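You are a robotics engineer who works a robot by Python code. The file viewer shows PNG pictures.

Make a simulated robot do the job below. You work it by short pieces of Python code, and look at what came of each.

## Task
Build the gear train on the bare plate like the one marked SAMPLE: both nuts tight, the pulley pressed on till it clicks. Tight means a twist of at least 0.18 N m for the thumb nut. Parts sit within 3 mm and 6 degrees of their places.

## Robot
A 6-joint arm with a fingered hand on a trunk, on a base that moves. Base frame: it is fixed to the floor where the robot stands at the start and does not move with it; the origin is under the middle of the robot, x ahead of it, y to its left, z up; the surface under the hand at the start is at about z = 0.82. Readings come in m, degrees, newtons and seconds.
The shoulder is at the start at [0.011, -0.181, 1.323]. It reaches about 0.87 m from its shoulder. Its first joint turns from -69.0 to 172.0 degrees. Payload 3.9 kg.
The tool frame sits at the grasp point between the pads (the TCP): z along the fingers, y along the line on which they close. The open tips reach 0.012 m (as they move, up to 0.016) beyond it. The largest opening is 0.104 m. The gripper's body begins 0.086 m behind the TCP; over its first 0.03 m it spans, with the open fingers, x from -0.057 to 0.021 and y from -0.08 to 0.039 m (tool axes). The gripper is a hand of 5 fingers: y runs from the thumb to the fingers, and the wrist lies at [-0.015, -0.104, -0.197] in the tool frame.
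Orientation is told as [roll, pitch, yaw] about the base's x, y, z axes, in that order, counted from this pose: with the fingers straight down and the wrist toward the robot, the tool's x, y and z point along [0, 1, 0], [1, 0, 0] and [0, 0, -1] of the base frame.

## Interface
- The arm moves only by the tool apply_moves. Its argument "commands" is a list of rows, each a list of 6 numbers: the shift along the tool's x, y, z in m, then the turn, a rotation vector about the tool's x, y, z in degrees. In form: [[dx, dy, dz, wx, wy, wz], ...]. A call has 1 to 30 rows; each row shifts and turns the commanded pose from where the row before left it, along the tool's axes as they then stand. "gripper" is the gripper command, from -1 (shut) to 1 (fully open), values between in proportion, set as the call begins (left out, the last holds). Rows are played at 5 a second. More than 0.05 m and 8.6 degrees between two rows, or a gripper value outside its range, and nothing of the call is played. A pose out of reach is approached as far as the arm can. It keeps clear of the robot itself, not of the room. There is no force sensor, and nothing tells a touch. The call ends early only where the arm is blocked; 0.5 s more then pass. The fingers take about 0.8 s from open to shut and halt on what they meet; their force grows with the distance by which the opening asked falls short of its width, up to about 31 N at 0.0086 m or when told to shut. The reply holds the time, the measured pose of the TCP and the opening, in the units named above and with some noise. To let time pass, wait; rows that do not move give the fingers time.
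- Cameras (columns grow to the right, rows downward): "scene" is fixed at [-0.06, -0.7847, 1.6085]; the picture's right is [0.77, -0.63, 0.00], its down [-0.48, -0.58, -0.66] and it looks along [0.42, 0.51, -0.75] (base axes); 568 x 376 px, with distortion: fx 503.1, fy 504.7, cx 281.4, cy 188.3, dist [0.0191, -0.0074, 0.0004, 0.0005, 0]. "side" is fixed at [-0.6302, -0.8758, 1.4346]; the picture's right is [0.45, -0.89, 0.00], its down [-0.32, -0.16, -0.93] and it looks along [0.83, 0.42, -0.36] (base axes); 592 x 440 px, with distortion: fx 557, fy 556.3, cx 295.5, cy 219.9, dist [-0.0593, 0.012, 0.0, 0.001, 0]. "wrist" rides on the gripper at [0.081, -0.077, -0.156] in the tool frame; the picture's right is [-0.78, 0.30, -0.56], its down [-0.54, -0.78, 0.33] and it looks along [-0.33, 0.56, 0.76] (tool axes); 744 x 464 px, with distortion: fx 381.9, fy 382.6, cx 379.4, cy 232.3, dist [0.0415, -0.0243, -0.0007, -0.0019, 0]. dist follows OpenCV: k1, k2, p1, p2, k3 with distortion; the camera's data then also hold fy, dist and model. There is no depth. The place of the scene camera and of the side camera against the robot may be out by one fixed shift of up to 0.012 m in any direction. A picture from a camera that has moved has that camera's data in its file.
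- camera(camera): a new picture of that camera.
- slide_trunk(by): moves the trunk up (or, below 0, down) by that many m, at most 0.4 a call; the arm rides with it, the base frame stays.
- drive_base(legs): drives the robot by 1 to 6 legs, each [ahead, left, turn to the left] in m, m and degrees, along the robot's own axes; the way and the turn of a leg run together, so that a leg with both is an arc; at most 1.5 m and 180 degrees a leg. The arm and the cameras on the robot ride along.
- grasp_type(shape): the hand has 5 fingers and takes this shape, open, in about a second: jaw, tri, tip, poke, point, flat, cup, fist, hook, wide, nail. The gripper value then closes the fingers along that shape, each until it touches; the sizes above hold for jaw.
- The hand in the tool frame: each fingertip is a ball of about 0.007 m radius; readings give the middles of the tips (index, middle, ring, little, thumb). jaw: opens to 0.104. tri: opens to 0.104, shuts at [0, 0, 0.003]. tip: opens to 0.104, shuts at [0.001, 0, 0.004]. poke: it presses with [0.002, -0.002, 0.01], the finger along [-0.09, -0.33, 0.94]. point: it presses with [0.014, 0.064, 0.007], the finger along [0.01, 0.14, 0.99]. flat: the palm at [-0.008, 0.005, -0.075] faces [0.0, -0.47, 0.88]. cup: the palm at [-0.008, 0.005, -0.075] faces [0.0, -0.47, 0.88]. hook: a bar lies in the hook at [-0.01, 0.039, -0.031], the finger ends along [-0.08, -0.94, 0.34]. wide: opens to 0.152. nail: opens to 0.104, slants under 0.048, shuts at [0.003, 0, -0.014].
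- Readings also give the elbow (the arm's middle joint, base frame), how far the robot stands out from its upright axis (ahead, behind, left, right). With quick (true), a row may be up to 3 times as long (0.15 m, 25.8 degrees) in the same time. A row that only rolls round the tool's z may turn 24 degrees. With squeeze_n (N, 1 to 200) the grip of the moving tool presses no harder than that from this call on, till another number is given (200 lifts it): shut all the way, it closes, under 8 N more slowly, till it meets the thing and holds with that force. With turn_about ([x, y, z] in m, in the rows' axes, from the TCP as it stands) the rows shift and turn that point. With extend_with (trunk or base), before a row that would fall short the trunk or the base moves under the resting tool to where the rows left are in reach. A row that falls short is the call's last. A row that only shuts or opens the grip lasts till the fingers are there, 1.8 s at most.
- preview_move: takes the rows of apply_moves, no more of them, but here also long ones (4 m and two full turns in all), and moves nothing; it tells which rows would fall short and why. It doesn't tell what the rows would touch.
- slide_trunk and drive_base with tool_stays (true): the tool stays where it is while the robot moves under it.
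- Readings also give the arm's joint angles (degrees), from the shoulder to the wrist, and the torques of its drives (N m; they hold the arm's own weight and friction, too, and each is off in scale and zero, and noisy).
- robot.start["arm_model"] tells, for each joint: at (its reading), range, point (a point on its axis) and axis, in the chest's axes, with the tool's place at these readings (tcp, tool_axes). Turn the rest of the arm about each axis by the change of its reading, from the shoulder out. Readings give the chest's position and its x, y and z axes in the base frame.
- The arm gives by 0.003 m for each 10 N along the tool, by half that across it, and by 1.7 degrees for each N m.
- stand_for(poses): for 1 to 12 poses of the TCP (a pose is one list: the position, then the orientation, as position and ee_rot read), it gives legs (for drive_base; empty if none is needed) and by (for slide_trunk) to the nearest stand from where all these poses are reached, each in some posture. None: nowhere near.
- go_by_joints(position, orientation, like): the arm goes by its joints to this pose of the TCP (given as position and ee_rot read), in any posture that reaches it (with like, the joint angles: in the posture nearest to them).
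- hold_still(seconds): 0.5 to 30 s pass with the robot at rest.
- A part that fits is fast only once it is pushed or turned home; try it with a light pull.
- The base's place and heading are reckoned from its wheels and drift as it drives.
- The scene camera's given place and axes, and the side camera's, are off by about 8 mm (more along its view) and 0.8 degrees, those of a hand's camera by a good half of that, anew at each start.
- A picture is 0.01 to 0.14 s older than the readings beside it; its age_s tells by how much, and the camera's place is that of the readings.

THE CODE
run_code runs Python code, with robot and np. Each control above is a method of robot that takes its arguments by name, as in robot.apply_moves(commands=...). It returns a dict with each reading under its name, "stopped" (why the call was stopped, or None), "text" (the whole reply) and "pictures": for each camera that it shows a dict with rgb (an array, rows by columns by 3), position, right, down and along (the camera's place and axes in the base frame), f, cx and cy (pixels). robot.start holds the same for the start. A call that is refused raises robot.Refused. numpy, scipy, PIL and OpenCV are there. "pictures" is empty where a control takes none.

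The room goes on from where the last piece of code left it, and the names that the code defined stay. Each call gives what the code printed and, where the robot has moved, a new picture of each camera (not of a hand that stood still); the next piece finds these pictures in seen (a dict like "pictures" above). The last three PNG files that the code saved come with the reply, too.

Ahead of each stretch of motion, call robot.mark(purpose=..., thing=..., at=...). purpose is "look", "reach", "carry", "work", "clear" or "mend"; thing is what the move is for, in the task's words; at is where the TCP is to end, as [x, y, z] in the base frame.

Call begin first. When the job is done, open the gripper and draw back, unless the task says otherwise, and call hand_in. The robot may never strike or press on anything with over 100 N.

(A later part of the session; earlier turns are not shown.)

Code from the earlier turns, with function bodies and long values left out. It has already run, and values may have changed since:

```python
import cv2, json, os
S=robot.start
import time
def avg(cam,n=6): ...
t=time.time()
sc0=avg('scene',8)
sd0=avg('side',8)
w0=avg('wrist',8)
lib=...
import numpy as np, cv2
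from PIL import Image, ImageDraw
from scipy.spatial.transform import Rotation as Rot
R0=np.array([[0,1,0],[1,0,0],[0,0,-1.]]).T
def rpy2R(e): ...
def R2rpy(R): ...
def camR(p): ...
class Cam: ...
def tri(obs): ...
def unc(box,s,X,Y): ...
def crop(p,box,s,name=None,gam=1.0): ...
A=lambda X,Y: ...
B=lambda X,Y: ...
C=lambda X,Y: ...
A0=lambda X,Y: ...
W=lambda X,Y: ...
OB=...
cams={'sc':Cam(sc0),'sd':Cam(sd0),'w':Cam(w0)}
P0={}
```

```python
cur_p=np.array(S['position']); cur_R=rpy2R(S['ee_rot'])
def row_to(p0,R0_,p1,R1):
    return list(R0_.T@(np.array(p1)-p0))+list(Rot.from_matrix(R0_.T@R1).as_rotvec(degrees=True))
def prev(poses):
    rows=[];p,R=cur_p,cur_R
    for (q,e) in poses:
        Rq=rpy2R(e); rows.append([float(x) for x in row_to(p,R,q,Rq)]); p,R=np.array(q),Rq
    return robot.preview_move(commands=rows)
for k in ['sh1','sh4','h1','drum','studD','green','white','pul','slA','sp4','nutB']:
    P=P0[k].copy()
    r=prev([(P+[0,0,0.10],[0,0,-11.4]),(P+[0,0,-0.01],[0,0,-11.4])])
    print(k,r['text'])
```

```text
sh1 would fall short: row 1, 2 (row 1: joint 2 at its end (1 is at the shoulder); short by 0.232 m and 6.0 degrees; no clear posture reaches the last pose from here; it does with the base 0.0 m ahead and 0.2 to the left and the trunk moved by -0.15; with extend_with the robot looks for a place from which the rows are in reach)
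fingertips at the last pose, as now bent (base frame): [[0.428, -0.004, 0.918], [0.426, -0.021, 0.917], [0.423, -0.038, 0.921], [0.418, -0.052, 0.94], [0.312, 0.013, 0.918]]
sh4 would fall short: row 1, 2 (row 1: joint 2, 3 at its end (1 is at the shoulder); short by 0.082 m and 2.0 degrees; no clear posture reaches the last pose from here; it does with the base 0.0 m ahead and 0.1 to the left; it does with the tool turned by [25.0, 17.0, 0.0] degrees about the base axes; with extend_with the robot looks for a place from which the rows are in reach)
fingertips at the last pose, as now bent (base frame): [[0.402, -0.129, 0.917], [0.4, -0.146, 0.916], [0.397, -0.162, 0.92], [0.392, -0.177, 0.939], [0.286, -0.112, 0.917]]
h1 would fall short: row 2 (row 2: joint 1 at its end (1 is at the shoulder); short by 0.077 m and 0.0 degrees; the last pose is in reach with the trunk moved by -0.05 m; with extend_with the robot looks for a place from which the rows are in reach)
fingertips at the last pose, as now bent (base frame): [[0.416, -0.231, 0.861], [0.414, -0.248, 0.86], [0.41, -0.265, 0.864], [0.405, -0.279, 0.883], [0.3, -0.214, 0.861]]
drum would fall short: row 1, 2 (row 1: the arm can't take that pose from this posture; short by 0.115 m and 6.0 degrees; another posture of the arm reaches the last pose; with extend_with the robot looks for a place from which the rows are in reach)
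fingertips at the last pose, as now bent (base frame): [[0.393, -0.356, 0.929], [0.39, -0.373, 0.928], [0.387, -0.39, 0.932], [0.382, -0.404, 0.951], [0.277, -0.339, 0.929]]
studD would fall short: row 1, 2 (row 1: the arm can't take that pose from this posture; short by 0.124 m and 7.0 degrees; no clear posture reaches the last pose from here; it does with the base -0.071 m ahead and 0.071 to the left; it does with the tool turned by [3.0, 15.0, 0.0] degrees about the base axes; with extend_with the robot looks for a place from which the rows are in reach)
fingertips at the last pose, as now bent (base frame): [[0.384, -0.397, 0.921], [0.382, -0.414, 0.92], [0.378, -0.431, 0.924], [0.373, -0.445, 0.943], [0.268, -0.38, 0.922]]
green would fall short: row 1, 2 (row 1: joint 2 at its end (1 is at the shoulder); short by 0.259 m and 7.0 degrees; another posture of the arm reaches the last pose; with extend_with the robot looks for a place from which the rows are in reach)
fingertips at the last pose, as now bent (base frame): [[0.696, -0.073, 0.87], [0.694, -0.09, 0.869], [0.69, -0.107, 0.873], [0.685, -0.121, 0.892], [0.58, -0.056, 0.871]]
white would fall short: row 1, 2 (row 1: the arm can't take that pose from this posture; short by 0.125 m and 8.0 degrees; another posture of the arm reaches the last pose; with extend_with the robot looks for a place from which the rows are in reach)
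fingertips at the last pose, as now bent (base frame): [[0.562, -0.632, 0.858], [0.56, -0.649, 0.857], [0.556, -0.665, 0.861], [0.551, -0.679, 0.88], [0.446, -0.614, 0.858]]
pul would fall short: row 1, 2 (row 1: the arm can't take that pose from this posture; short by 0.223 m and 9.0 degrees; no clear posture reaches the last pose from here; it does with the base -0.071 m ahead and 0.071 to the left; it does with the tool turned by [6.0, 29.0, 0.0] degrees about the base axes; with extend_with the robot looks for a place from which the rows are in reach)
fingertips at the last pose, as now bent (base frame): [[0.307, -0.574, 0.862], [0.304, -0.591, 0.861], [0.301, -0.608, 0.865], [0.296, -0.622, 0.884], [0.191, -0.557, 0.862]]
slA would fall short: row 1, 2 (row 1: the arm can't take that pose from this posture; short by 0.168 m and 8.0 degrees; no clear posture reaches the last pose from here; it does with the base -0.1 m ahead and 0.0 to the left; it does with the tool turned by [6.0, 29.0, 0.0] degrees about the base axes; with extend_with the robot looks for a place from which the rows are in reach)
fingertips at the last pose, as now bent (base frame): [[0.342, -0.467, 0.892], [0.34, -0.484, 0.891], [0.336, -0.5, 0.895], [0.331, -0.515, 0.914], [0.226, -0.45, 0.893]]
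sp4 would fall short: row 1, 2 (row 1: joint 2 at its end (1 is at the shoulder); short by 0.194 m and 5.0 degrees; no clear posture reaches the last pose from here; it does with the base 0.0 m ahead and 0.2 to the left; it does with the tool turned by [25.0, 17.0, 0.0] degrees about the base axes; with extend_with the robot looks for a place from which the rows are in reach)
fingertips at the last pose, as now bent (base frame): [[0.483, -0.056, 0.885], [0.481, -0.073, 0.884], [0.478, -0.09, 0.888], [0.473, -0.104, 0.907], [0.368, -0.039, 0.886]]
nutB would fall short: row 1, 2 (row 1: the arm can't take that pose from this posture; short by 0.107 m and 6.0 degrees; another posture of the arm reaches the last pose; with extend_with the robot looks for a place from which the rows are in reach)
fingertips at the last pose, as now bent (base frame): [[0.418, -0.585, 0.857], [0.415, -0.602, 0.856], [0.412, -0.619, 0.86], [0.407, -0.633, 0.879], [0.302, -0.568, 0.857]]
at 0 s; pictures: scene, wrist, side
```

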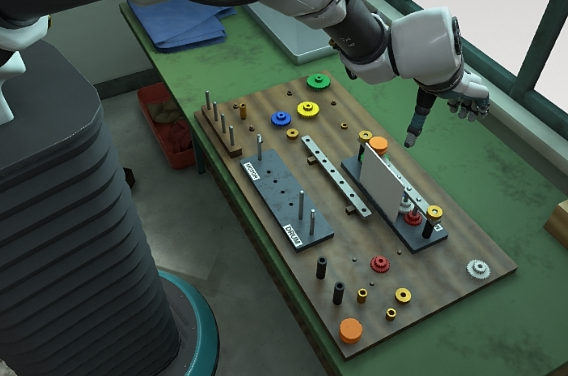

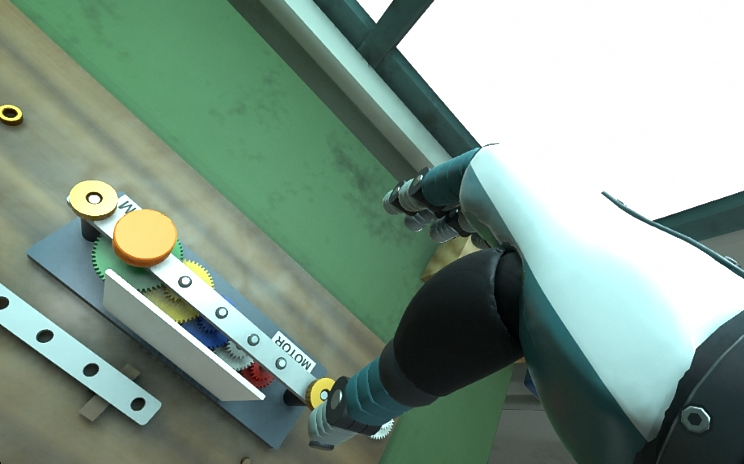

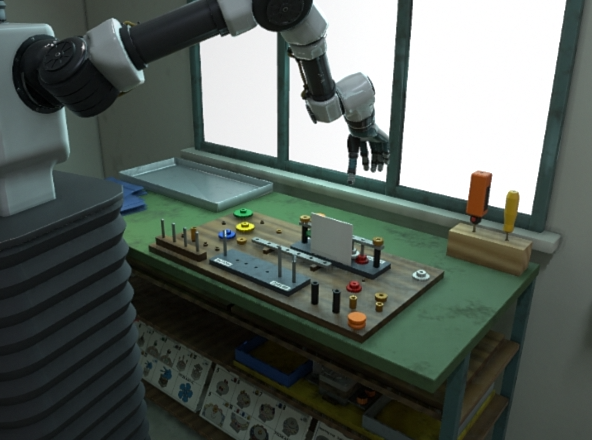

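```python
lib2=r'''
AM=robot.start['arm_model']
JI=[0,1,3,4,5,6]
Q0=np.array(AM['at'])[JI]; JR=np.array(AM['range'])[JI]; JP=np.array(AM['point'])[JI]; JA=np.array(AM['axis'])[JI]; JA=JA/np.linalg.norm(JA,axis=1,keepdims=True)
T0p=np.array(AM['tcp']); T0R=np.array(AM['tool_axes']).T
u_,s_,vt_=np.linalg.svd(T0R); T0R=u_@vt_
def rod(a,th):
    K=np.array([[0,-a[2],a[1]],[a[2],0,-a[0]],[-a[1],a[0],0]]); return np.eye(3)+np.sin(th)*K+(1-np.cos(th))*K@K
def fk(q,full=False):
    R=np.eye(3);t=np.zeros(3);ps=[];ax=[]
    for i in range(6):
        ps.append(R@JP[i]+t);ax.append(R@JA[i])
        Ri=rod(JA[i],np.radians(q[i]-Q0[i])); t=t+R@(JP[i]-Ri@JP[i]); R=R@Ri
    p=R@T0p+t; Rt=R@T0R
    return (p,Rt,np.array(ps),np.array(ax)) if full else (p,Rt)
def jac(q):
    p,Rt,ps,ax=fk(q,True); return p,Rt,np.vstack([np.cross(ax,p-ps).T,ax.T])
def ik(p,R,q0,it=60):
    q=np.array(q0,float)
    for i in range(it):
        pc,Rc,J=jac(q); e=np.r_[p-pc,0.3*Rot.from_matrix(R@Rc.T).as_rotvec()]
        if np.linalg.norm(e)<1e-5: return q,True
        J[3:]*=0.3
        dq=J.T@np.linalg.solve(J@J.T+1e-5*np.eye(6),e); n=np.abs(dq).max()
        if n>0.3: dq*=0.3/n
        q+=np.degrees(dq)
    return q,False
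'''
open('lib2.py','w').write(lib2); exec(lib2)
print(fk(Q0))
for q in [np.zeros(6),[0,90,0,0,0,0],[0,0,90,0,0,0],[90,0,0,0,0,0]]:
    p,Rt,ps,ax=fk(q,True); print(q);print(p);print(np.c_[ps,ax])
def allik(p,R,n=40):
    rng=np.random.default_rng(0);sol=[]
    for i in range(n):
        q,ok=ik(p,R,rng.uniform(JR[:,0],JR[:,1]))
        q=(q+180)%360-180
        if ok and not any(np.abs(q-s).max()<1 for s in sol): sol.append(q)
    return sol
ch=np.array(S['chest position'])
for P in [P0['h3'],P0['green'],P0['pul']]:
    print(P)
    for s in allik(P-ch-[-0.1,0.1,-0.1],rpy2R([0,0,-11.4])): print('  ',np.round(s),np.all((s>JR[:,0])&(s<JR[:,1])))
```

```text
(array([ 0.5611, -0.4617, -0.2492]), array([[-0.0006,  1.    ,  0.0037],
       [ 1.    ,  0.0006, -0.0059],
       [-0.0059,  0.0037, -1.    ]]))
[0. 0. 0. 0. 0. 0.]
[ 0.0043 -0.2261 -0.8525]
[[ 0.0387 -0.1064  0.0015  0.     -1.      0.0039]
 [ 0.0387 -0.1761  0.0018 -1.      0.     -0.001 ]
 [ 0.0689 -0.1773 -0.3291 -0.     -1.      0.0038]
 [ 0.0392 -0.1777 -0.4262  0.0011 -0.0038 -1.    ]
 [ 0.0394 -0.2402 -0.632  -0.     -1.      0.0038]
 [ 0.0395 -0.2405 -0.687   0.0012 -0.0038 -1.    ]]
[0, 90, 0, 0, 0, 0]
[ 0.0034 -1.0304  0.0517]
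[[ 0.0387 -0.1064  0.0015  0.     -1.      0.0039]
 [ 0.0387 -0.1761  0.0018 -1.      0.     -0.001 ]
 [ 0.0686 -0.507   0.003  -0.001   0.0038  1.    ]
 [ 0.0387 -0.6041  0.0034  0.0001 -1.      0.0038]
 [ 0.0387 -0.8099  0.0659 -0.001   0.0038  1.    ]
 [ 0.0387 -0.8649  0.0662  0.0001 -1.      0.0038]]
[0, 0, 90, 0, 0, 0]
[ 0.5925 -0.2243 -0.3935]
[[ 0.0387 -0.1064  0.0015  0.     -1.      0.0039]
 [ 0.0387 -0.1761  0.0018 -1.      0.     -0.001 ]
 [ 0.0689 -0.1773 -0.3291 -0.     -1.      0.0038]
 [ 0.166  -0.1774 -0.3589  1.     -0.      0.0011]
 [ 0.372  -0.2392 -0.3584  0.     -1.      0.0038]
 [ 0.427  -0.2393 -0.3583  1.     -0.0001  0.0012]]
[90, 0, 0, 0, 0, 0]
[ 0.8932 -0.2229 -0.0324]
[[ 0.0387 -0.1064  0.0015  0.     -1.      0.0039]
 [ 0.0387 -0.1761  0.0018  0.001  -0.0039 -1.    ]
 [ 0.3696 -0.1759  0.032   0.0001 -1.      0.0039]
 [ 0.4666 -0.176   0.0022  1.      0.0001  0.0011]
 [ 0.6727 -0.2377  0.0027  0.0001 -1.      0.0039]
 [ 0.7277 -0.2378  0.0028  1.      0.0001  0.0012]]
[ 0.348  -0.2851  0.8727]
   [   2.   59.  102. -134.   64. -156.] True
   [ -53.  144.  107. -164.   21.  -42.] True
   [113.  28. -89.  -0.  14. -17.] False
   [  1.  38. 116.  25. -78.  27.] True
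   [-52. 117. 113.   9. -28. 118.] True
   [ 115.   49.  -82.  138.   -6. -177.] False
   [-163.  152.  -93. -159.  -73.   13.] False
[ 0.6397 -0.0692  0.8826]
   [  68.    4.   19.  176.   51. -170.] False
   [ -97.  176.   11.   -7.   35. -168.] False
   [  75.    4.    5.  175.   43. -169.] False
   [ -92. -173.   28.  155.  -27.   37.] False
   [ -99.  176.    7.   -6.   37. -168.] False
[ 0.2504 -0.5698  0.874 ]
   [109.  64. -45.  23. -33. -72.] False
   [ 106.   75.  -55. -141.   28.   82.] False
   [-173.  112.  -59.  -98.  -50.  -23.] False
at 0 s; pictures: none, as the robot has not moved
```

```python
keys=['sh1','sh4','h1','h4','studM','drum','studD','green','yellow','blue','white','red','pul','slA','slB','sp4','sp2','sp1','nutA','nutB','b3']
PP={k:P0[k].copy() for k in keys}
PP['sp1']=np.array([0.585,-0.226,0.865]); PP['b3']=np.array([0.456,-0.315,0.877])
def tochest(P,R,b):
    Rb=Rot.from_euler('z',b[2],degrees=True).as_matrix()
    c=np.array([b[0],b[1],0])+Rb@np.array([-0.025,-0.007,1.322+b[3]])
    return Rb.T@(P-c),Rb.T@R
QA=np.array([1,38,116,25,-78,27.])
def margin(q): return np.min(np.r_[q-JR[:,0],JR[:,1]-q,abs(q[4])-10,q[2]-15, q[1]-0+10])
def evalstand(b,yaw=-11.4,verbose=False,ks=keys):
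    m=[]
    for k in ks:
        q=QA
        for z in (0.98,min(PP[k][2]-0.01,0.87)):
            p,R=tochest(np.r_[PP[k][:2],z],rpy2R([0,0,yaw]),b); q,ok=ik(p,R,q,25)
            m.append(margin(q) if ok else -50)
            if verbose: print(k,z,np.round(q),ok,round(m[-1]))
    return min(m)
res=[]
t=time.time()
for bx in (-0.05,-0.1,-0.15,-0.2):
  for by in (-0.15,-0.05,0.05,0.15):
    for hd in (-25,-11,5,20):
      for tz in (0,-0.1,-0.2):
        b=(bx,by,hd,tz); res.append((evalstand(b,ks=['sh1','sh4','green','white','pul','slA','studD']),b))
res.sort(reverse=True); print(time.time()-t)
for r in res[:25]: print(r)
```

```text
25.920437574386597
(-50, (-0.05, 0.15, 20, 0))
(-50, (-0.05, 0.15, 20, -0.1))
(-50, (-0.05, 0.15, 20, -0.2))
(-50, (-0.05, 0.15, 5, 0))
(-50, (-0.05, 0.15, 5, -0.1))
(-50, (-0.05, 0.15, 5, -0.2))
(-50, (-0.05, 0.15, -11, 0))
(-50, (-0.05, 0.15, -11, -0.1))
(-50, (-0.05, 0.15, -11, -0.2))
(-50, (-0.05, 0.15, -25, 0))
(-50, (-0.05, 0.05, 20, 0))
(-50, (-0.05, 0.05, 20, -0.1))
(-50, (-0.05, 0.05, 20, -0.2))
(-50, (-0.05, 0.05, 5, 0))
(-50, (-0.05, 0.05, 5, -0.1))
(-50, (-0.05, 0.05, 5, -0.2))
(-50, (-0.05, -0.05, 20, 0))
(-50, (-0.05, -0.05, 20, -0.1))
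(-50, (-0.05, -0.05, 20, -0.2))
(-50, (-0.05, -0.05, -25, -0.1))
(-50, (-0.05, -0.05, -25, -0.2))
(-50, (-0.05, -0.15, 20, 0))
(-50, (-0.05, -0.15, 5, -0.2))
(-50, (-0.05, -0.15, -11, -0.1))
(-50, (-0.05, -0.15, -11, -0.2))
at 0 s; pictures: none, as the robot has not moved
```

```python
# batched FK / IK
lib3=r'''
def rodb(a,th):
    K=np.array([[0,-a[2],a[1]],[a[2],0,-a[0]],[-a[1],a[0],0]])
    return np.eye(3)+np.sin(th)[:,None,None]*K+(1-np.cos(th))[:,None,None]*(K@K)
def fkb(q):
    n=len(q);R=np.tile(np.eye(3),(n,1,1));t=np.zeros((n,3));ps=[];ax=[]
    for i in range(6):
        ps.append(R@JP[i]+t);ax.append(R@JA[i])
        Ri=rodb(JA[i],np.radians(q[:,i]-Q0[i])); t=t+np.einsum('nij,nj->ni',R,JP[i]-Ri@JP[i]); R=R@Ri
    return R@T0p+t,R@T0R,np.stack(ps,1),np.stack(ax,1)
def ikb(p,R,q0,it=30):
    n=len(p);q=np.broadcast_to(np.array(q0,float),(n,6)).copy()
    for i in range(it):
        pc,Rc,ps,ax=fkb(q); e=np.c_[p-pc,0.3*Rot.from_matrix(R@Rc.transpose(0,2,1)).as_rotvec()]
        J=np.concatenate([np.cross(ax,pc[:,None]-ps),0.3*ax],2).transpose(0,2,1)
        dq=np.einsum('nji,nj->ni',J,np.linalg.solve(J@J.transpose(0,2,1)+1e-4*np.eye(6),e[...,None])[...,0])
        m=np.abs(dq).max(1,keepdims=True); q+=np.degrees(dq*np.minimum(1,0.25/(m+1e-12)))
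    return q,np.linalg.norm(e,axis=1)<3e-4,J
'''
open('lib3.py','w').write(lib3); exec(lib3)
xs=np.arange(0.2,0.9,0.05); ys=np.arange(0.2,-0.85,-0.05)
def margb(q): return np.min(np.c_[q-JR[:,0],JR[:,1]-q],1)
for zc in (-0.45,-0.35,-0.25):
  for yaw in (-11,20):
    G=np.array([[x,y,zc] for x in xs for y in ys]); q,ok,J=ikb(G,np.tile(rpy2R([0,0,yaw]),(len(G),1,1)),QA,50)
    m=np.where(ok,margb(q),-99).reshape(len(xs),-1)
    print('z',zc,'yaw',yaw); print('     ',' '.join('%3d'%round(y*100) for y in ys))
    for i in range(len(xs))[::-1]: print('%.2f '%xs[i],' '.join('%3d'%v if v>-99 else '  .' for v in m[i]))
```

```text
.
0.80    .   .   .   .   .   .   .   .   .   .   .   .   .   .   .   .   .   .   .   .   .
0.75    .   .   .   .   .   .   .   .   .   .   .   .   .   .   .   .   .   .   .   .   .
0.70    .   .   .   .   .   5   9  13  18  23  28  25   .   .   .   .   .   .   .   .   .
0.65    .   .  -7  -5  -1   2   7  12  17  23  29  34  39  37   .   .   .   .   .   .   .
0.60    . -14 -12  -9  -5  -1   4  10  17  23  30  37  42  47  50  29   .   .   .   .   .
0.55  -20 -19 -18 -15 -10  -5   0   8  15  24  32  39  46  52  56  56  36   .   .   .   .
0.50  -26 -26 -24 -21 -16 -10  -3   5  14  24  33  43  48  53  60  62  58  33   .   .   .
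0.45  -33 -33 -32 -29 -24 -16  -8   1  12  24  32  34  38  43  50  58  67  55   .   .   .
0.40  -42 -43 -42 -39 -33 -24 -14  -2  10  23  24  26  30  36  40  42  48  59  45   .   .
0.35    .   .   . -58 -46 -34 -21  -7   8  16  17  20  25  18   .   .  15  -5 -26   .   .
0.30    .   .   .   . -69 -47 -30 -12   5  10  12  16   .   .   .   .   .   . -17  35   .
0.25    .   .   .   .   . -61 -39 -18   3   6   8   .   .   .   .   .   .   .   5  35   .
0.20    .   .   .   .   . -77 -46 -22   1   3   3   .   .   .   .   .   .   .   . -46   .
z -0.45 yaw 20
       20  15  10   5   0  -5 -10 -15 -20 -25 -30 -35 -40 -45 -50 -55 -60 -65 -70 -75 -80
0.85    .   .   .   .   .   .   .   .   .   .   .   .   .   .   .   .   .   .   .   .   .
0.80    .   .   .   .   .   .   .   .   .   .   .   .   .   .   .   .   .   .   .   .   .
0.75    .   .   .   .   .   .   .   .   .   .   .   .   .   .   .   .   .   .   .   .   .
0.70    .   .   .   .   5   9  14  19  24  29   .   .   .   .   .   .   .   .   .   .   .
0.65    .   .  -5  -1   2   7  12  18  24  30  35  40  31   .   .   .   .   .   .   .   .
0.60  -14 -12  -9  -5  -1   4  11  17  24  31  38  43  48  47   .   .   .   .   .   .   .
0.55  -20 -18 -15 -10  -5   1   8  16  25  33  41  46  49  50  50   .   .   .   .   .   .
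0.50  -26 -25 -21 -16 -10  -2   6  15  25  35  43  47  51  53  53  51   .   .   .   .   .
0.45  -34 -33 -29 -24 -16  -7   2  14  26  30  33  37  42  50  59  58  50   .   .   .   .
0.40  -45 -44 -40 -33 -24 -13  -1  12  21  22  24  28  34  41  46  53  61  37   .   .   .
0.35  -69 -64 -55 -45 -33 -20  -6   9  13  15  18  22  21  10   8   0  44  52   .   .   .
0.30    .   .   . -61 -44 -28 -11   7   7   9  13   .   .   .   .   .  -1  33   .   .   .
0.25    .   .   .   . -56 -36 -16   2   2   5   .   .   .   .   .   .   .   0  36   .   .
0.20    .   .   .   . -68 -42 -20  -1   0   4   .   .   .   .   .   .   .   .  18   .   .
z -0.35 yaw -11
       20  15  10   5   0  -5 -10 -15 -20 -25 -30 -35 -40 -45 -50 -55 -60 -65 -70 -75 -80
0.85    .   .   .   .   .   .   .   .   .   .   .   .   .   .   .   .   .   .   .   .   .
0.80    .   .   .   .   .   .   .   .   .   .   .   .   .   .   .   .   .   .   .   .   .
0.75    .   .   .   .   .   .  10  14  18  23  19   .   .   .   .   .   .   .   .   .   .
0.70    .   .   .  -4  -1   2   7  12  18  23  29  34  39  26   .   .   .   .   .   .   .
0.65    . -14 -12  -9  -5   0   4  10  17  23  30  36  42  47  45   .   .   .   .   .   .
0.60  -21 -20 -18 -15 -10  -5   1   8  16  24  32  35  38  42  46  49  31   .   .   .   .
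0.55  -28 -27 -25 -22 -17 -11  -3   5  14  24  29  32  36  41  45  48  51  32   .   .   .
0.50  -37 -37 -35 -31 -26 -18  -9   1  12  24  26  31  35  40  47  54  55  54   .   .   .
0.45  -50 -53 -52 -46 -38 -28 -16  -3  10  19  19  21  25  30  37  44  55  64  52   .   .
0.40    .   .   .   . -63 -43 -26 -10   6  10  10  12   .   .   .   .   .   .  58  35   .
0.35    .   .   .   .   . -72 -41 -19   2   1   2   .   .   .   .   .   .   .   .  51   .
0.30    .   .   .   .   .   . -61 -29  -4  -5   .   .   .   .   .   .   .   .   .   .   .
0.25    .   .   .   .   .   . -81 -41 -10 -11   .   .   .   .   .   .   .   .   .   .  26
0.20    .   .   .   .   .   .   . -50 -16 -17   .   .   .   .   .   .   .   .   .   .  15
z -0.35 yaw 20
       20  15  10   5   0  -5 -10 -15 -20 -25 -30 -35 -40 -45 -50 -55 -60 -65 -70 -75 -80
0.85    .   .   .   .   .   .   .   .   .   .   .   .   .   .   .   .   .   .   .   .   .
0.80    .   .   .   .   .   .   .   .   .   .   .   .   .   .   .   .   .   .   .   .   .
0.75    .   .   .   .   .   .  14  19  15   .   .   .   .   .   .   .   .   .   .   .   .
0.70    .   .  -4   0   3   8  13  18  24  29  35  38   .   .   .   .   .   .   .   .   .
0.65  -14 -12  -9  -5   0   5  11  18  24  31  36  38  40  40   .   .   .   .   .   .   .
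0.60  -20 -18 -14 -10  -4   1   9  16  25  30  32  34  37  38  40   .   .   .   .   .   .
0.55  -27 -25 -21 -16 -10  -2   5  15  24  26  30  34  38  40  41  40   .   .   .   .   .
0.50  -37 -35 -31 -25 -17  -8   2  13  21  25  30  34  40  48  48  46  41   .   .   .   .
0.45  -51 -50 -44 -36 -27 -15  -3  11  17  18  20  24  30  37  46  58  51  40   .   .   .
0.40    .   .   . -55 -40 -25  -9   8   8   8  11   .   .   .   .   .  35  53   .   .   .
0.35    .   .   .   . -60 -37 -17   1   0   0   .   .   .   .   .   .   .   .  44   .   .
0.30    .   .   .   .   . -53 -26  -5  -7   .   .   .   .   .   .   .   .   .  16   .   .
0.25    .   .   .   .   . -72 -37 -12 -13   .   .   .   .   .   .   .   .   .   .   .   .
0.20    .   .   .   .   . -88 -45 -18 -12   .   .   .   .   .   .   .   .   .   .  21   .
z -0.25 yaw -11
       20  15  10   5   0  -5 -10 -15 -20 -25 -30 -35 -40 -45 -50 -55 -60 -65 -70 -75 -80
0.85    .   .   .   .   .   .   .   .   .   .   .   .   .   .   .   .   .   .   .   .   .
0.80    .   .   .   .   .   .   .   .   .   .   .   .   .   .   .   .   .   .   .   .   .
0.75    .   .   .   .   1   4   9  13  18  23  28  28   .   .   .   .   .   .   .   .   .
0.70    .   .  -9  -6  -3   1   6  12  17  23  29  35  39  41   .   .   .   .   .   .   .
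0.65  -18 -17 -15 -11  -7  -2   3   9  16  24  25  27  30  33  38  37   .   .   .   .   .
0.60  -25 -24 -22 -18 -13  -7   0   7  15  17  18  21  24  28  32  36  41   .   .   .   .
0.55  -33 -33 -30 -27 -21 -14  -6   3  13  11  13  16  22  28  32  36  38  41   .   .   .
0.50  -45 -46 -44 -39 -32 -23 -12  -1   8   6   8  15  25  33  40  47  46  43  42   .   .
0.45    .   .   .   . -51 -36 -22  -7   5   2   7  12   .   .   .   .   .   .  49   .   .
0.40    .   .   .   .   . -65 -35 -15   2  -1   0   .   .   .   .   .   .   .   .  49   .
0.35    .   .   .   .   .   . -60 -26  -3  -7   .   .   .   .   .   .   .   .   .   .   .
0.30    .   .   .   .   .   .   . -40 -11 -19   .   .   .   .   .   .   .   .   .   .  36
0.25    .   .   .   .   .   .   . -57 -20 -26   .   .   .   .   .   .   .   .   .   .   .
0.20    .   .   .   .   .   .   . -69 -30 -31   .   .   .   .   .   .   .   .   .   .   .
z -0.25 yaw 20
       20  15  10   5   0  -5 -10 -15 -20 -25 -30 -35 -40 -45 -50 -55 -60 -65 -70 -75 -80
0.85    .   .   .   .   .   .   .   .   .   .   .   .   .   .   .   .   .   .   .   .   .
0.80    .   .   .   .   .   .   .   .   .   .   .   .   .   .   .   .   .   .   .   .   .
0.75    .   .   .   .   5   9  14  19  24  29   .   .   .   .   .   .   .   .   .   .   .
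0.70    .  -8  -6  -2   2   7  12  18  24  30  31  34  35   .   .   .   .   .   .   .   .
0.65  -16 -14 -11  -7  -2   3  10  17  21  22  23  25  28  31  27   .   .   .   .   .   .
0.60  -23 -21 -17 -13  -7   0   7  14  14  16  18  21  24  27  28  31   .   .   .   .   .
0.55  -32 -30 -26 -20 -13  -5   4   8   9  11  16  22  26  29  30  29  29   .   .   .   .
0.50  -44 -42 -37 -31 -22 -12   0   3   4   9  19  28  33  41  42  38  32  28   .   .   .
0.45    .   . -59 -46 -34 -21  -6  -1   0  10  12   .   .   .   .   .  50  33   .   .   .
0.40    .   .   .   . -54 -33 -14  -6  -2   0   .   .   .   .   .   .   .   .  29   .   .
0.35    .   .   .   .   . -51 -24  -9 -10   .   .   .   .   .   .   .   .   .   .   .   .
0.30    .   .   .   .   . -91 -36 -13 -19   .   .   .   .   .   .   .   .   .   .  23   .
0.25    .   .   .   .   .   . -49 -20   .   .   .   .   .   .   .   .   .   .   .   1   .
0.20    .   .   .   .   .   . -61 -29   .   .   .   .   .   .   .   .   .   .   .   .   .
at 0 s; pictures: none, as the robot has not moved
```

```python
YB=-11.4
# name: (xy, zlow, zhigh, allowed yaws)
free=np.arange(-70,71,20.)
tasks={'sh1':(0.915,0.985,YB+np.array([-40,-20,0,20,40.])),'sh4':(0.915,0.985,YB+np.array([-40,-20,0,20,40.])),
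 'studM':(0.89,0.99,YB+np.array([0.])),'h1':(0.875,0.99,YB+np.array([0.])),'drum':(0.89,0.99,YB+np.array([0.])),'studD':(0.89,0.99,YB+np.array([0.])),
 'green':(0.86,0.93,free),'yellow':(0.86,0.93,free),'white':(0.86,0.93,free),'pul':(0.86,0.95,free),'slA':(0.89,0.97,free),'slB':(0.89,0.97,free),'sp4':(0.87,0.97,free),'sp2':(0.86,0.93,free),'red':(0.86,0.95,free),'b3':(0.87,0.97,YB+np.array([0.]))}
L=[];idx=[]
for k,(z0,z1,yw) in tasks.items():
    for y in yw:
        for z in (z0,z1): L.append((np.r_[PP[k][:2],z],rpy2R([0,0,y])))
        idx.append((k,y))
LP=np.array([l[0] for l in L]);LR=np.array([l[1] for l in L])
def chest_of(b):
    Rb=Rot.from_euler('z',b[2],degrees=True).as_matrix()
    return np.array([b[0],b[1],0])+Rb@np.array([-0.025,-0.007,1.322+b[3]]),Rb
def evalb(b,verbose=False):
    c,Rb=chest_of(b); q,ok,J=ikb((LP-c)@Rb,Rb.T@LR,QA,22)
    sm=np.linalg.svd(J,compute_uv=False)[:,-1]
    m=np.where(ok,np.minimum(margb(q),sm*600),-50).reshape(-1,2).min(1)
    out={}
    for (k,y),v in zip(idx,m): out.setdefault(k,[]).append(v)
    if verbose:
        for k in out: print(k,dict(zip(np.round(tasks[k][2]),np.round(out[k]))))
    return min(max(v) for v in out.values())
t=time.time();res=[]
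for bx in (-0.05,-0.1,-0.15,-0.2,-0.25):
  for by in (-0.25,-0.15,-0.05,0.05,0.15):
    for hd in (-11,5,20,35,50):
      for tz in (0,-0.08,-0.16):
        b=(bx,by,hd,tz); res.append((round(evalb(b),1),b))
res.sort(reverse=True); print(time.time()-t)
for r in res[:20]: print(r)
evalb(res[0][1],True)
```

```text
29.667911767959595
(np.float64(-50.0), (-0.05, 0.15, 50, 0))
(np.float64(-50.0), (-0.05, 0.15, 50, -0.08))
(np.float64(-50.0), (-0.05, 0.15, 50, -0.16))
(np.float64(-50.0), (-0.05, 0.15, 35, 0))
(np.float64(-50.0), (-0.05, 0.15, 35, -0.08))
(np.float64(-50.0), (-0.05, 0.15, 35, -0.16))
(np.float64(-50.0), (-0.05, 0.15, 20, 0))
(np.float64(-50.0), (-0.05, 0.15, 20, -0.08))
(np.float64(-50.0), (-0.05, 0.15, 20, -0.16))
(np.float64(-50.0), (-0.05, 0.15, 5, 0))
(np.float64(-50.0), (-0.05, 0.15, 5, -0.08))
(np.float64(-50.0), (-0.05, 0.15, 5, -0.16))
(np.float64(-50.0), (-0.05, 0.15, -11, 0))
(np.float64(-50.0), (-0.05, 0.15, -11, -0.08))
(np.float64(-50.0), (-0.05, 0.15, -11, -0.16))
(np.float64(-50.0), (-0.05, 0.05, 50, 0))
(np.float64(-50.0), (-0.05, 0.05, 50, -0.08))
(np.float64(-50.0), (-0.05, 0.05, 50, -0.16))
(np.float64(-50.0), (-0.05, 0.05, 35, 0))
(np.float64(-50.0), (-0.05, 0.05, 35, -0.08))
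sh1 {np.float64(-51.0): np.float64(-50.0), np.float64(-31.0): np.float64(-50.0), np.float64(-11.0): np.float64(-50.0), np.float64(9.0): np.float64(-50.0), np.float64(29.0): np.float64(-50.0)}
sh4 {np.float64(-51.0): np.float64(-50.0), np.float64(-31.0): np.float64(-50.0), np.float64(-11.0): np.float64(-50.0), np.float64(9.0): np.float64(-50.0), np.float64(29.0): np.float64(-50.0)}
studM {np.float64(-11.0): np.float64(-50.0)}
h1 {np.float64(-11.0): np.float64(-50.0)}
drum {np.float64(-11.0): np.float64(-50.0)}
studD {np.float64(-11.0): np.float64(-50.0)}
green {np.float64(-70.0): np.float64(18.0), np.float64(-50.0): np.float64(-50.0), np.float64(-30.0): np.float64(-50.0), np.float64(-10.0): np.float64(-50.0), np.float64(10.0): np.float64(-50.0), np.float64(30.0): np.float64(-50.0), np.float64(50.0): np.float64(-50.0), np.float64(70.0): np.float64(-50.0)}
yellow {np.float64(-70.0): np.float64(-50.0), np.float64(-50.0): np.float64(-50.0), np.float64(-30.0): np.float64(-50.0), np.float64(-10.0): np.float64(-50.0), np.float64(10.0): np.float64(-50.0), np.float64(30.0): np.float64(-50.0), np.float64(50.0): np.float64(-50.0), np.float64(70.0): np.float64(-50.0)}
white {np.float64(-70.0): np.float64(-50.0), np.float64(-50.0): np.float64(-50.0), np.float64(-30.0): np.float64(-50.0), np.float64(-10.0): np.float64(-50.0), np.float64(10.0): np.float64(-50.0), np.float64(30.0): np.float64(-50.0), np.float64(50.0): np.float64(-50.0), np.float64(70.0): np.float64(-50.0)}
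pul {np.float64(-70.0): np.float64(-50.0), np.float64(-50.0): np.float64(-50.0), np.float64(-30.0): np.float64(-50.0), np.float64(-10.0): np.float64(-50.0), np.float64(10.0): np.float64(-50.0), np.float64(30.0): np.float64(-50.0), np.float64(50.0): np.float64(-50.0), np.float64(70.0): np.float64(-50.0)}
slA {np.float64(-70.0): np.float64(-50.0), np.float64(-50.0): np.float64(-50.0), np.float64(-30.0): np.float64(-50.0), np.float64(-10.0): np.float64(-50.0), np.float64(10.0): np.float64(-50.0), np.float64(30.0): np.float64(-50.0), np.float64(50.0): np.float64(-50.0), np.float64(70.0): np.float64(-50.0)}
slB {np.float64(-70.0): np.float64(-50.0), np.float64(-50.0): np.float64(-50.0), np.float64(-30.0): np.float64(-50.0), np.float64(-10.0): np.float64(-50.0), np.float64(10.0): np.float64(-50.0), np.float64(30.0): np.float64(-50.0), np.float64(50.0): np.float64(-50.0), np.float64(70.0): np.float64(-50.0)}
sp4 {np.float64(-70.0): np.float64(-50.0), np.float64(-50.0): np.float64(-50.0), np.float64(-30.0): np.float64(-50.0), np.float64(-10.0): np.float64(-50.0), np.float64(10.0): np.float64(-50.0), np.float64(30.0): np.float64(-50.0), np.float64(50.0): np.float64(-50.0), np.float64(70.0): np.float64(-50.0)}
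sp2 {np.float64(-70.0): np.float64(-50.0), np.float64(-50.0): np.float64(-50.0), np.float64(-30.0): np.float64(-50.0), np.float64(-10.0): np.float64(-50.0), np.float64(10.0): np.float64(-50.0), np.float64(30.0): np.float64(-50.0), np.float64(50.0): np.float64(-50.0), np.float64(70.0): np.float64(-50.0)}
red {np.float64(-70.0): np.float64(-50.0), np.float64(-50.0): np.float64(-50.0), np.float64(-30.0): np.float64(-50.0), np.float64(-10.0): np.float64(-50.0), np.float64(10.0): np.float64(-50.0), np.float64(30.0): np.float64(-50.0), np.float64(50.0): np.float64(-50.0), np.float64(70.0): np.float64(-50.0)}
b3 {np.float64(-11.0): np.float64(-50.0)}
at 0 s; pictures: none, as the robot has not moved
```

```python
def evalb2(b):
    c,Rb=chest_of(b); q,ok,J=ikb((LP-c)@Rb,Rb.T@LR,QA,25)
    sm=np.linalg.svd(J,compute_uv=False)[:,-1]
    m=np.where(ok,np.minimum(margb(q),sm*600),-50).reshape(-1,2).min(1)
    out={}
    for (k,y),v in zip(idx,m): out.setdefault(k,[]).append(v)
    return {k:max(v) for k,v in out.items()}
t=time.time();res=[]
for bx in (-0.05,-0.1,-0.15,-0.2,-0.25):
  for by in (-0.25,-0.15,-0.05,0.05,0.15,0.25):
    for hd in (-25,-11,5,20,35):
      for tz in (0,-0.08,-0.16):
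        b=(bx,by,hd,tz); o=evalb2(b); res.append((sum(min(v,8)/8 if v>0 else 0 for v in o.values()),b,o))
res.sort(key=lambda r:-r[0]); print(time.time()-t)
for r in res[:25]: print(round(r[0],1),r[1],{k:round(v) for k,v in r[2].items() if v<10})
```

```text
42.130667209625244
13.5 (-0.15, 0.05, 5, 0) {'sh1': 4, 'green': -50, 'white': -50}
13.2 (-0.05, 0.15, -11, -0.08) {'sh1': -5, 'sh4': 5, 'studM': 7, 'green': 9, 'white': -50, 'sp4': 6}
13.0 (-0.05, 0.15, -11, 0) {'sh1': -2, 'green': -50, 'white': -50}
13.0 (-0.1, 0.15, -11, -0.08) {'sh1': -1, 'green': -50, 'white': -50}
13.0 (-0.2, 0.05, 5, 0) {'sh1': 8, 'green': -50, 'yellow': -50, 'white': -50}
13.0 (-0.25, -0.05, 20, 0) {'green': -50, 'yellow': -50, 'white': -50}
13.0 (-0.25, 0.05, 5, -0.08) {'green': -50, 'yellow': -50, 'white': -50}
13.0 (-0.25, 0.05, 5, -0.16) {'green': -50, 'yellow': -50, 'white': -50}
13.0 (-0.2, 0.15, 5, -0.16) {'sh1': 8, 'sh4': 9, 'studM': 8, 'green': -50, 'white': -50, 'sp2': -50}
12.9 (-0.2, 0.05, 5, -0.08) {'sh1': 7, 'green': -50, 'yellow': -50, 'white': -50}
12.7 (-0.15, -0.05, 5, 0) {'sh1': -12, 'sh4': 7, 'studM': 7, 'green': -50, 'white': -50}
12.6 (-0.25, -0.15, 20, 0) {'sh1': 5, 'green': -50, 'yellow': -50, 'white': -50}
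12.3 (-0.2, 0.05, 5, -0.16) {'sh1': 6, 'sh4': 5, 'studM': 4, 'h1': 3, 'green': -50, 'white': -50}
12.3 (-0.15, 0.05, 5, -0.08) {'sh1': 3, 'studM': 9, 'h1': 10, 'studD': -50, 'green': -50, 'white': -50}
12.3 (-0.15, -0.05, 5, -0.08) {'sh1': -14, 'sh4': 5, 'studM': 5, 'green': -50, 'white': -50, 'sp4': 10}
12.0 (-0.05, 0.25, -11, -0.16) {'sh1': -4, 'studM': 7, 'white': -50, 'sp4': 6, 'sp2': -50, 'red': 3}
12.0 (-0.2, -0.05, 5, 0) {'sh1': -5, 'green': -50, 'yellow': -50, 'white': -50}
12.0 (-0.2, -0.05, 5, -0.08) {'sh1': -7, 'sh4': 10, 'studM': 10, 'green': -50, 'yellow': -50, 'white': -50}
12.0 (-0.25, -0.05, 5, 0) {'sh1': 0, 'green': -50, 'yellow': -50, 'white': -50, 'sp4': 10}
12.0 (-0.25, -0.05, 5, -0.08) {'sh1': -1, 'green': -50, 'yellow': -50, 'white': -50}
12.0 (-0.25, -0.05, 5, -0.16) {'sh1': -2, 'sh4': 8, 'drum': 8, 'studD': 10, 'green': -50, 'yellow': -50, 'white': -50}
12.0 (-0.25, -0.25, 20, -0.08) {'sh1': -3, 'sh4': 3, 'studM': 4, 'h1': 8, 'studD': 9, 'green': -50, 'yellow': -50, 'pul': 9, 'slB': 10, 'sp4': 10}
11.8 (-0.1, 0.05, -11, 0) {'sh1': -19, 'sh4': 5, 'studM': 4, 'green': -50, 'yellow': 9, 'white': -50, 'sp4': 6}
11.6 (-0.15, 0.15, -11, -0.16) {'sh1': 1, 'sh4': 5, 'studM': 7, 'h1': 7, 'green': -50, 'white': -50, 'sp2': -50}
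11.5 (-0.15, 0.05, -11, 0) {'sh1': -13, 'sh4': 7, 'studM': 6, 'green': -50, 'yellow': -50, 'white': -50, 'sp4': 8}
at 0 s; pictures: none, as the robot has not moved
```

```python
free=np.arange(-100,81,20.)
tasks={'sh1':(0.915,0.975,YB+np.array([-40,-20,0,20,40.])),'sh4':(0.915,0.975,YB+np.array([-40,-20,0,20,40.])),
 'studM':(0.89,0.99,YB+np.array([0.])),'h1':(0.875,0.99,YB+np.array([0.])),'drum':(0.89,0.99,YB+np.array([0.])),'studD':(0.89,0.99,YB+np.array([0.])),
 'green':(0.86,0.92,free),'white':(0.86,0.92,free),'pul':(0.86,0.93,free),'slA':(0.89,0.96,free),'sp4':(0.87,0.95,free),'sp2':(0.86,0.93,free)}
L=[];idx=[]
for k,(z0,z1,yw) in tasks.items():
    for y in yw:
        for z in (z0,z1): L.append((np.r_[PP[k][:2],z],rpy2R([0,0,y])))
        idx.append((k,y))
LP=np.array([l[0] for l in L]);LR=np.array([l[1] for l in L])
t=time.time();res=[]
for hd in (-20,-11,0,10,20):
  for sx in (-0.02,-0.06,-0.10,-0.14):
    for sy in (-0.22,-0.17,-0.12,-0.07,-0.02,0.03):
        c,Rb=chest_of((0,0,hd,0)); sh=c+Rb@[0.0387,-0.176,0]
        bx,by=sx-sh[0],sy-sh[1]
        os_={tz:evalb2((bx,by,hd,tz)) for tz in (0.02,-0.06,-0.14)}
        o={k:max((os_[tz][k],tz) for tz in os_) for k in tasks}
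        res.append((sum(min(v[0],10)/10 if v[0]>0 else 0 for v in o.values()),(round(bx,3),round(by,3),hd),o,os_))
res.sort(key=lambda r:-r[0]); print(time.time()-t)
for r in res[:20]: print(round(r[0],1),np.array(r[1]),' '.join('%s:%d@%.2f'%(k,v[0],v[1]) for k,v in r[2].items()))
```

```text
33.13906502723694
11.0 [  0.001   0.212 -11.   ] sh1:13@0.02 sh4:19@0.02 studM:22@0.02 h1:24@0.02 drum:23@0.02 studD:22@0.02 green:23@-0.14 white:-50@0.02 pul:33@-0.06 slA:36@0.02 sp4:23@0.02 sp2:28@-0.14
11.0 [ -0.039   0.212 -11.   ] sh1:14@0.02 sh4:26@0.02 studM:29@0.02 h1:31@0.02 drum:45@0.02 studD:42@0.02 green:16@-0.14 white:-50@0.02 pul:35@-0.06 slA:47@0.02 sp4:21@0.02 sp2:14@-0.14
10.9 [-0.074  0.013  0.   ] sh1:-16@0.02 sh4:10@0.02 studM:9@0.02 h1:19@0.02 drum:19@0.02 studD:18@0.02 green:11@-0.14 white:15@-0.14 pul:26@0.02 slA:27@0.02 sp4:10@0.02 sp2:45@0.02
10.1 [ -0.039   0.162 -11.   ] sh1:1@0.02 sh4:21@0.02 studM:25@0.02 h1:27@0.02 drum:37@0.02 studD:41@0.02 green:15@-0.14 white:-50@0.02 pul:43@0.02 slA:41@0.02 sp4:18@0.02 sp2:38@-0.14
10.1 [ -0.01    0.207 -20.   ] sh1:0@0.02 sh4:21@0.02 studM:25@0.02 h1:27@0.02 drum:39@0.02 studD:42@0.02 green:10@-0.14 white:-50@0.02 pul:39@-0.06 slA:50@0.02 sp4:15@0.02 sp2:14@-0.14
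10.0 [  0.03    0.207 -20.   ] sh1:0@0.02 sh4:19@0.02 studM:23@0.02 h1:25@0.02 drum:40@0.02 studD:47@0.02 green:14@-0.14 white:-50@0.02 pul:41@-0.06 slA:50@0.02 sp4:13@0.02 sp2:32@-0.14
10.0 [  0.001   0.162 -11.   ] sh1:0@0.02 sh4:15@0.02 studM:18@0.02 h1:19@0.02 drum:22@0.02 studD:13@0.02 green:18@-0.06 white:-50@0.02 pul:43@0.02 slA:31@0.02 sp4:17@0.02 sp2:39@-0.06
10.0 [-0.114  0.163  0.   ] sh1:19@0.02 sh4:29@0.02 studM:30@0.02 h1:33@0.02 drum:33@0.02 studD:27@0.02 green:-50@0.02 white:-50@0.02 pul:31@0.02 slA:38@0.02 sp4:28@0.02 sp2:27@-0.14
10.0 [-0.154  0.113  0.   ] sh1:10@0.02 sh4:27@0.02 studM:29@0.02 h1:30@0.02 drum:44@0.02 studD:47@0.02 green:-50@0.02 white:-50@0.02 pul:42@0.02 slA:45@0.02 sp4:24@0.02 sp2:35@-0.14
10.0 [-0.105 -0.042 10.   ] sh1:-10@0.02 sh4:12@0.02 studM:11@0.02 h1:21@0.02 drum:15@0.02 studD:-50@0.02 green:17@-0.14 white:36@-0.14 pul:19@0.02 slA:12@0.02 sp4:15@0.02 sp2:30@0.02
10.0 [-0.145 -0.042 10.   ] sh1:-4@0.02 sh4:15@0.02 studM:14@0.02 h1:23@0.02 drum:23@0.02 studD:22@0.02 green:-50@0.02 white:11@-0.14 pul:19@0.02 slA:29@0.02 sp4:19@0.02 sp2:38@0.02
10.0 [-0.185  0.058 10.   ] sh1:15@0.02 sh4:29@0.02 studM:28@0.02 h1:30@0.02 drum:34@0.02 studD:18@0.02 green:-50@0.02 white:-50@0.02 pul:33@0.02 slA:32@0.02 sp4:28@0.02 sp2:33@-0.06
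10.0 [ -0.039   0.112 -11.   ] sh1:-11@0.02 sh4:15@0.02 studM:19@0.02 h1:24@0.02 drum:30@0.02 studD:34@0.02 green:9@-0.14 white:-50@0.02 pul:46@0.02 slA:39@0.02 sp4:12@0.02 sp2:43@-0.06
9.8 [  0.001   0.112 -11.   ] sh1:-15@0.02 sh4:13@0.02 studM:17@0.02 h1:16@0.02 drum:23@0.02 studD:13@0.02 green:13@-0.06 white:-50@0.02 pul:41@0.02 slA:31@0.02 sp4:8@0.02 sp2:48@0.02
9.8 [-0.114  0.113  0.   ] sh1:8@0.02 sh4:26@0.02 studM:26@0.02 h1:29@0.02 drum:36@0.02 studD:28@0.02 green:-50@0.02 white:-50@0.02 pul:41@0.02 slA:39@0.02 sp4:23@0.02 sp2:37@-0.06
9.7 [-0.185  0.008 10.   ] sh1:7@0.02 sh4:26@0.02 studM:26@0.02 h1:27@0.02 drum:34@0.02 studD:31@0.02 green:-50@0.02 white:-50@0.02 pul:33@0.02 slA:30@0.02 sp4:24@0.02 sp2:44@0.02
9.7 [-0.185  0.108 10.   ] sh1:24@0.02 sh4:35@0.02 studM:31@0.02 h1:35@0.02 drum:24@0.02 studD:6@0.02 green:-50@0.02 white:-50@0.02 pul:32@0.02 slA:28@0.02 sp4:34@0.02 sp2:26@-0.14
9.5 [  0.03    0.157 -20.   ] sh1:-14@0.02 sh4:14@0.02 studM:20@0.02 h1:21@0.02 drum:31@0.02 studD:37@0.02 green:9@-0.06 white:-50@0.02 pul:50@0.02 slA:43@0.02 sp4:5@0.02 sp2:45@-0.06
9.4 [ -0.01    0.157 -20.   ] sh1:-12@0.02 sh4:12@0.02 studM:17@0.02 h1:24@0.02 drum:35@0.02 studD:39@0.02 green:5@-0.14 white:-50@0.02 pul:46@0.02 slA:51@0.02 sp4:8@0.02 sp2:39@-0.14
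9.3 [ -0.079   0.162 -11.   ] sh1:3@0.02 sh4:24@0.02 studM:26@0.02 h1:28@0.02 drum:41@0.02 studD:45@0.02 green:-50@0.02 white:-50@0.02 pul:42@-0.06 slA:50@0.02 sp4:17@0.02 sp2:31@-0.14
at 0 s; pictures: none, as the robot has not moved
```

```python
def pose(k,z,yaw=YB): return [float(PP[k][0]),float(PP[k][1]),z,0,0,yaw]
ps=[pose('sh1',0.915),pose('sh1',0.985),pose('sh4',0.915),pose('h1',0.875),pose('h1',1.0),pose('drum',0.89),pose('drum',1.0),pose('sp4',0.87),pose('sp1',0.86),pose('sp2',0.86),pose('red',0.86)]
print(robot.stand_for(poses=ps)['text'])
def show(b,ps):
    c,Rb=chest_of(b); P=np.array([p[:3] for p in ps]); R=np.array([rpy2R(p[3:]) for p in ps])
    q,ok,J=ikb((P-c)@Rb,Rb.T@R,QA,40); sm=np.linalg.svd(J,compute_uv=False)[:,-1]
    el=fkb(q)[2][:,2]
    for p,qq,o,s,e in zip(ps,q,ok,sm,el): print(np.round(p,3),np.round(qq),o,round(s*600),'elbow(chest)',np.round(e,2))
for b in [(-0.04,0.21,-11,0.0),(-0.07,0.2,-6,0.0),(-0.06,0.2,-8,-0.03)]:
    print(b); show(b,ps)
print('bin',cams['sc'].onz([165,165],0.0),cams['sc'].onz([200,175],0.0))
```

```text
legs: None
by: None
(-0.04, 0.21, -11, 0.0)
[  0.372  -0.      0.915   0.      0.    -11.4  ] [  3. -25. 112. -21. -76.  -9.] True 68 elbow(chest) [ 0.09 -0.04 -0.3 ]
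[  0.372  -0.      0.985   0.      0.    -11.4  ] [ 10. -28. 118. -25. -88. -13.] True 59 elbow(chest) [ 0.12 -0.02 -0.28]
[  0.346  -0.125   0.915   0.      0.    -11.4  ] [  2.   6. 116.   5. -81.   3.] True 64 elbow(chest) [ 0.08 -0.21 -0.33]
[  0.36   -0.227   0.875   0.      0.    -11.4  ] [  4.  23. 100.  21. -67.   5.] True 74 elbow(chest) [ 0.09 -0.31 -0.3 ]
[  0.36   -0.227   1.      0.      0.    -11.4  ] [ 10.  32. 115.  29. -85.  14.] True 50 elbow(chest) [ 0.12 -0.35 -0.27]
[  0.337  -0.353   0.89    0.      0.    -11.4  ] [  6.  42.  88.  43. -58.  -1.] True 59 elbow(chest) [ 0.1  -0.4  -0.24]
[  0.337  -0.353   1.      0.      0.    -11.4  ] [  6.  55. 101.  51. -66.  10.] True 40 elbow(chest) [ 0.09 -0.45 -0.18]
[  0.427  -0.052   0.87    0.      0.    -11.4  ] [ 11. -11.  95. -11. -69.  -1.] True 80 elbow(chest) [ 0.13 -0.11 -0.31]
[  0.585  -0.226   0.86    0.      0.    -11.4  ] [ 63.   7.   6.  11. -33. -12.] False 9 elbow(chest) [ 0.35 -0.22 -0.12]
[  0.321  -0.591   0.86    0.      0.    -11.4  ] [ 55.  43.  10.  58. -55. -63.] False 4 elbow(chest) [ 0.25 -0.4  -0.11]
[  0.379  -0.514   0.86    0.      0.    -11.4  ] [ 44.  38.  31.  52. -53. -43.] False 3 elbow(chest) [ 0.24 -0.38 -0.16]
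(-0.07, 0.2, -6, 0.0)
[  0.372  -0.      0.915   0.      0.    -11.4  ] [  6. -20. 109. -20. -77.  -1.] True 71 elbow(chest) [ 0.1  -0.07 -0.31]
[  0.372  -0.      0.985   0.      0.    -11.4  ] [ 12. -23. 116. -23. -89.  -5.] True 63 elbow(chest) [ 0.13 -0.05 -0.29]
[  0.346  -0.125   0.915   0.      0.    -11.4  ] [  2.  10. 114.   5. -80.   9.] True 65 elbow(chest) [ 0.08 -0.23 -0.32]
[  0.36   -0.227   0.875   0.      0.    -11.4  ] [  3.  27.  99.  21. -65.  10.] True 73 elbow(chest) [ 0.09 -0.33 -0.29]
[  0.36   -0.227   1.      0.      0.    -11.4  ] [  8.  37. 114.  29. -82.  19.] True 47 elbow(chest) [ 0.11 -0.38 -0.25]
[  0.337  -0.353   0.89    0.      0.    -11.4  ] [  3.  46.  88.  43. -55.   5.] True 55 elbow(chest) [ 0.08 -0.41 -0.23]
[  0.337  -0.353   1.      0.      0.    -11.4  ] [  0.  62. 101.  53. -60.  18.] True 31 elbow(chest) [ 0.07 -0.47 -0.15]
[  0.427  -0.052   0.87    0.      0.    -11.4  ] [ 13.  -7.  93. -10. -69.   5.] True 81 elbow(chest) [ 0.14 -0.14 -0.31]
[  0.585  -0.226   0.86    0.      0.    -11.4  ] [ 64.  10.   4.  11. -31.  -9.] False 7 elbow(chest) [ 0.35 -0.23 -0.11]
[  0.321  -0.591   0.86    0.      0.    -11.4  ] [ 49.  46.  14.  62. -56. -60.] False 7 elbow(chest) [ 0.23 -0.41 -0.13]
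[  0.379  -0.514   0.86    0.      0.    -11.4  ] [ 39.  42.  33.  53. -50. -39.] False 1 elbow(chest) [ 0.22 -0.4  -0.17]
(-0.06, 0.2, -8, -0.03)
[  0.372  -0.      0.915   0.      0.    -11.4  ] [  7. -24. 113. -23. -81.  -6.] True 66 elbow(chest) [ 0.11 -0.04 -0.29]
[  0.372  -0.      0.985   0.      0.    -11.4  ] [ 15. -27. 118. -27. -93. -10.] True 58 elbow(chest) [ 0.14 -0.03 -0.28]
[  0.346  -0.125   0.915   0.      0.    -11.4  ] [  5.   8. 118.   5. -86.   7.] True 59 elbow(chest) [ 0.09 -0.22 -0.32]
[  0.36   -0.227   0.875   0.      0.    -11.4  ] [  5.  27. 104.  22. -71.  10.] True 68 elbow(chest) [ 0.09 -0.33 -0.29]
[  0.36   -0.227   1.      0.      0.    -11.4  ] [ 12.  36. 117.  31. -88.  18.] True 44 elbow(chest) [ 0.12 -0.37 -0.25]
[  0.337  -0.353   0.89    0.      0.    -11.4  ] [  4.  47.  93.  44. -59.   6.] True 53 elbow(chest) [ 0.08 -0.42 -0.22]
[  0.337  -0.353   1.      0.      0.    -11.4  ] [  4.  63. 104.  54. -64.  17.] True 29 elbow(chest) [ 0.08 -0.47 -0.15]
[  0.427  -0.052   0.87    0.      0.    -11.4  ] [ 14. -10.  97. -11. -74.   2.] True 80 elbow(chest) [ 0.15 -0.12 -0.31]
[  0.585  -0.226   0.86    0.      0.    -11.4  ] [ 65.   9.   7.  10. -36.  -9.] False 6 elbow(chest) [ 0.35 -0.23 -0.11]
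[  0.321  -0.591   0.86    0.      0.    -11.4  ] [ 54.  46.  14.  58. -58. -59.] False 7 elbow(chest) [ 0.24 -0.41 -0.11]
[  0.379  -0.514   0.86    0.      0.    -11.4  ] [ 44.  41.  32.  51. -54. -40.] False 2 elbow(chest) [ 0.23 -0.39 -0.16]
bin [0.5287 0.7491 0.    ] [0.6155 0.5996 0.    ]
at 0 s; pictures: scene, wrist, side
```

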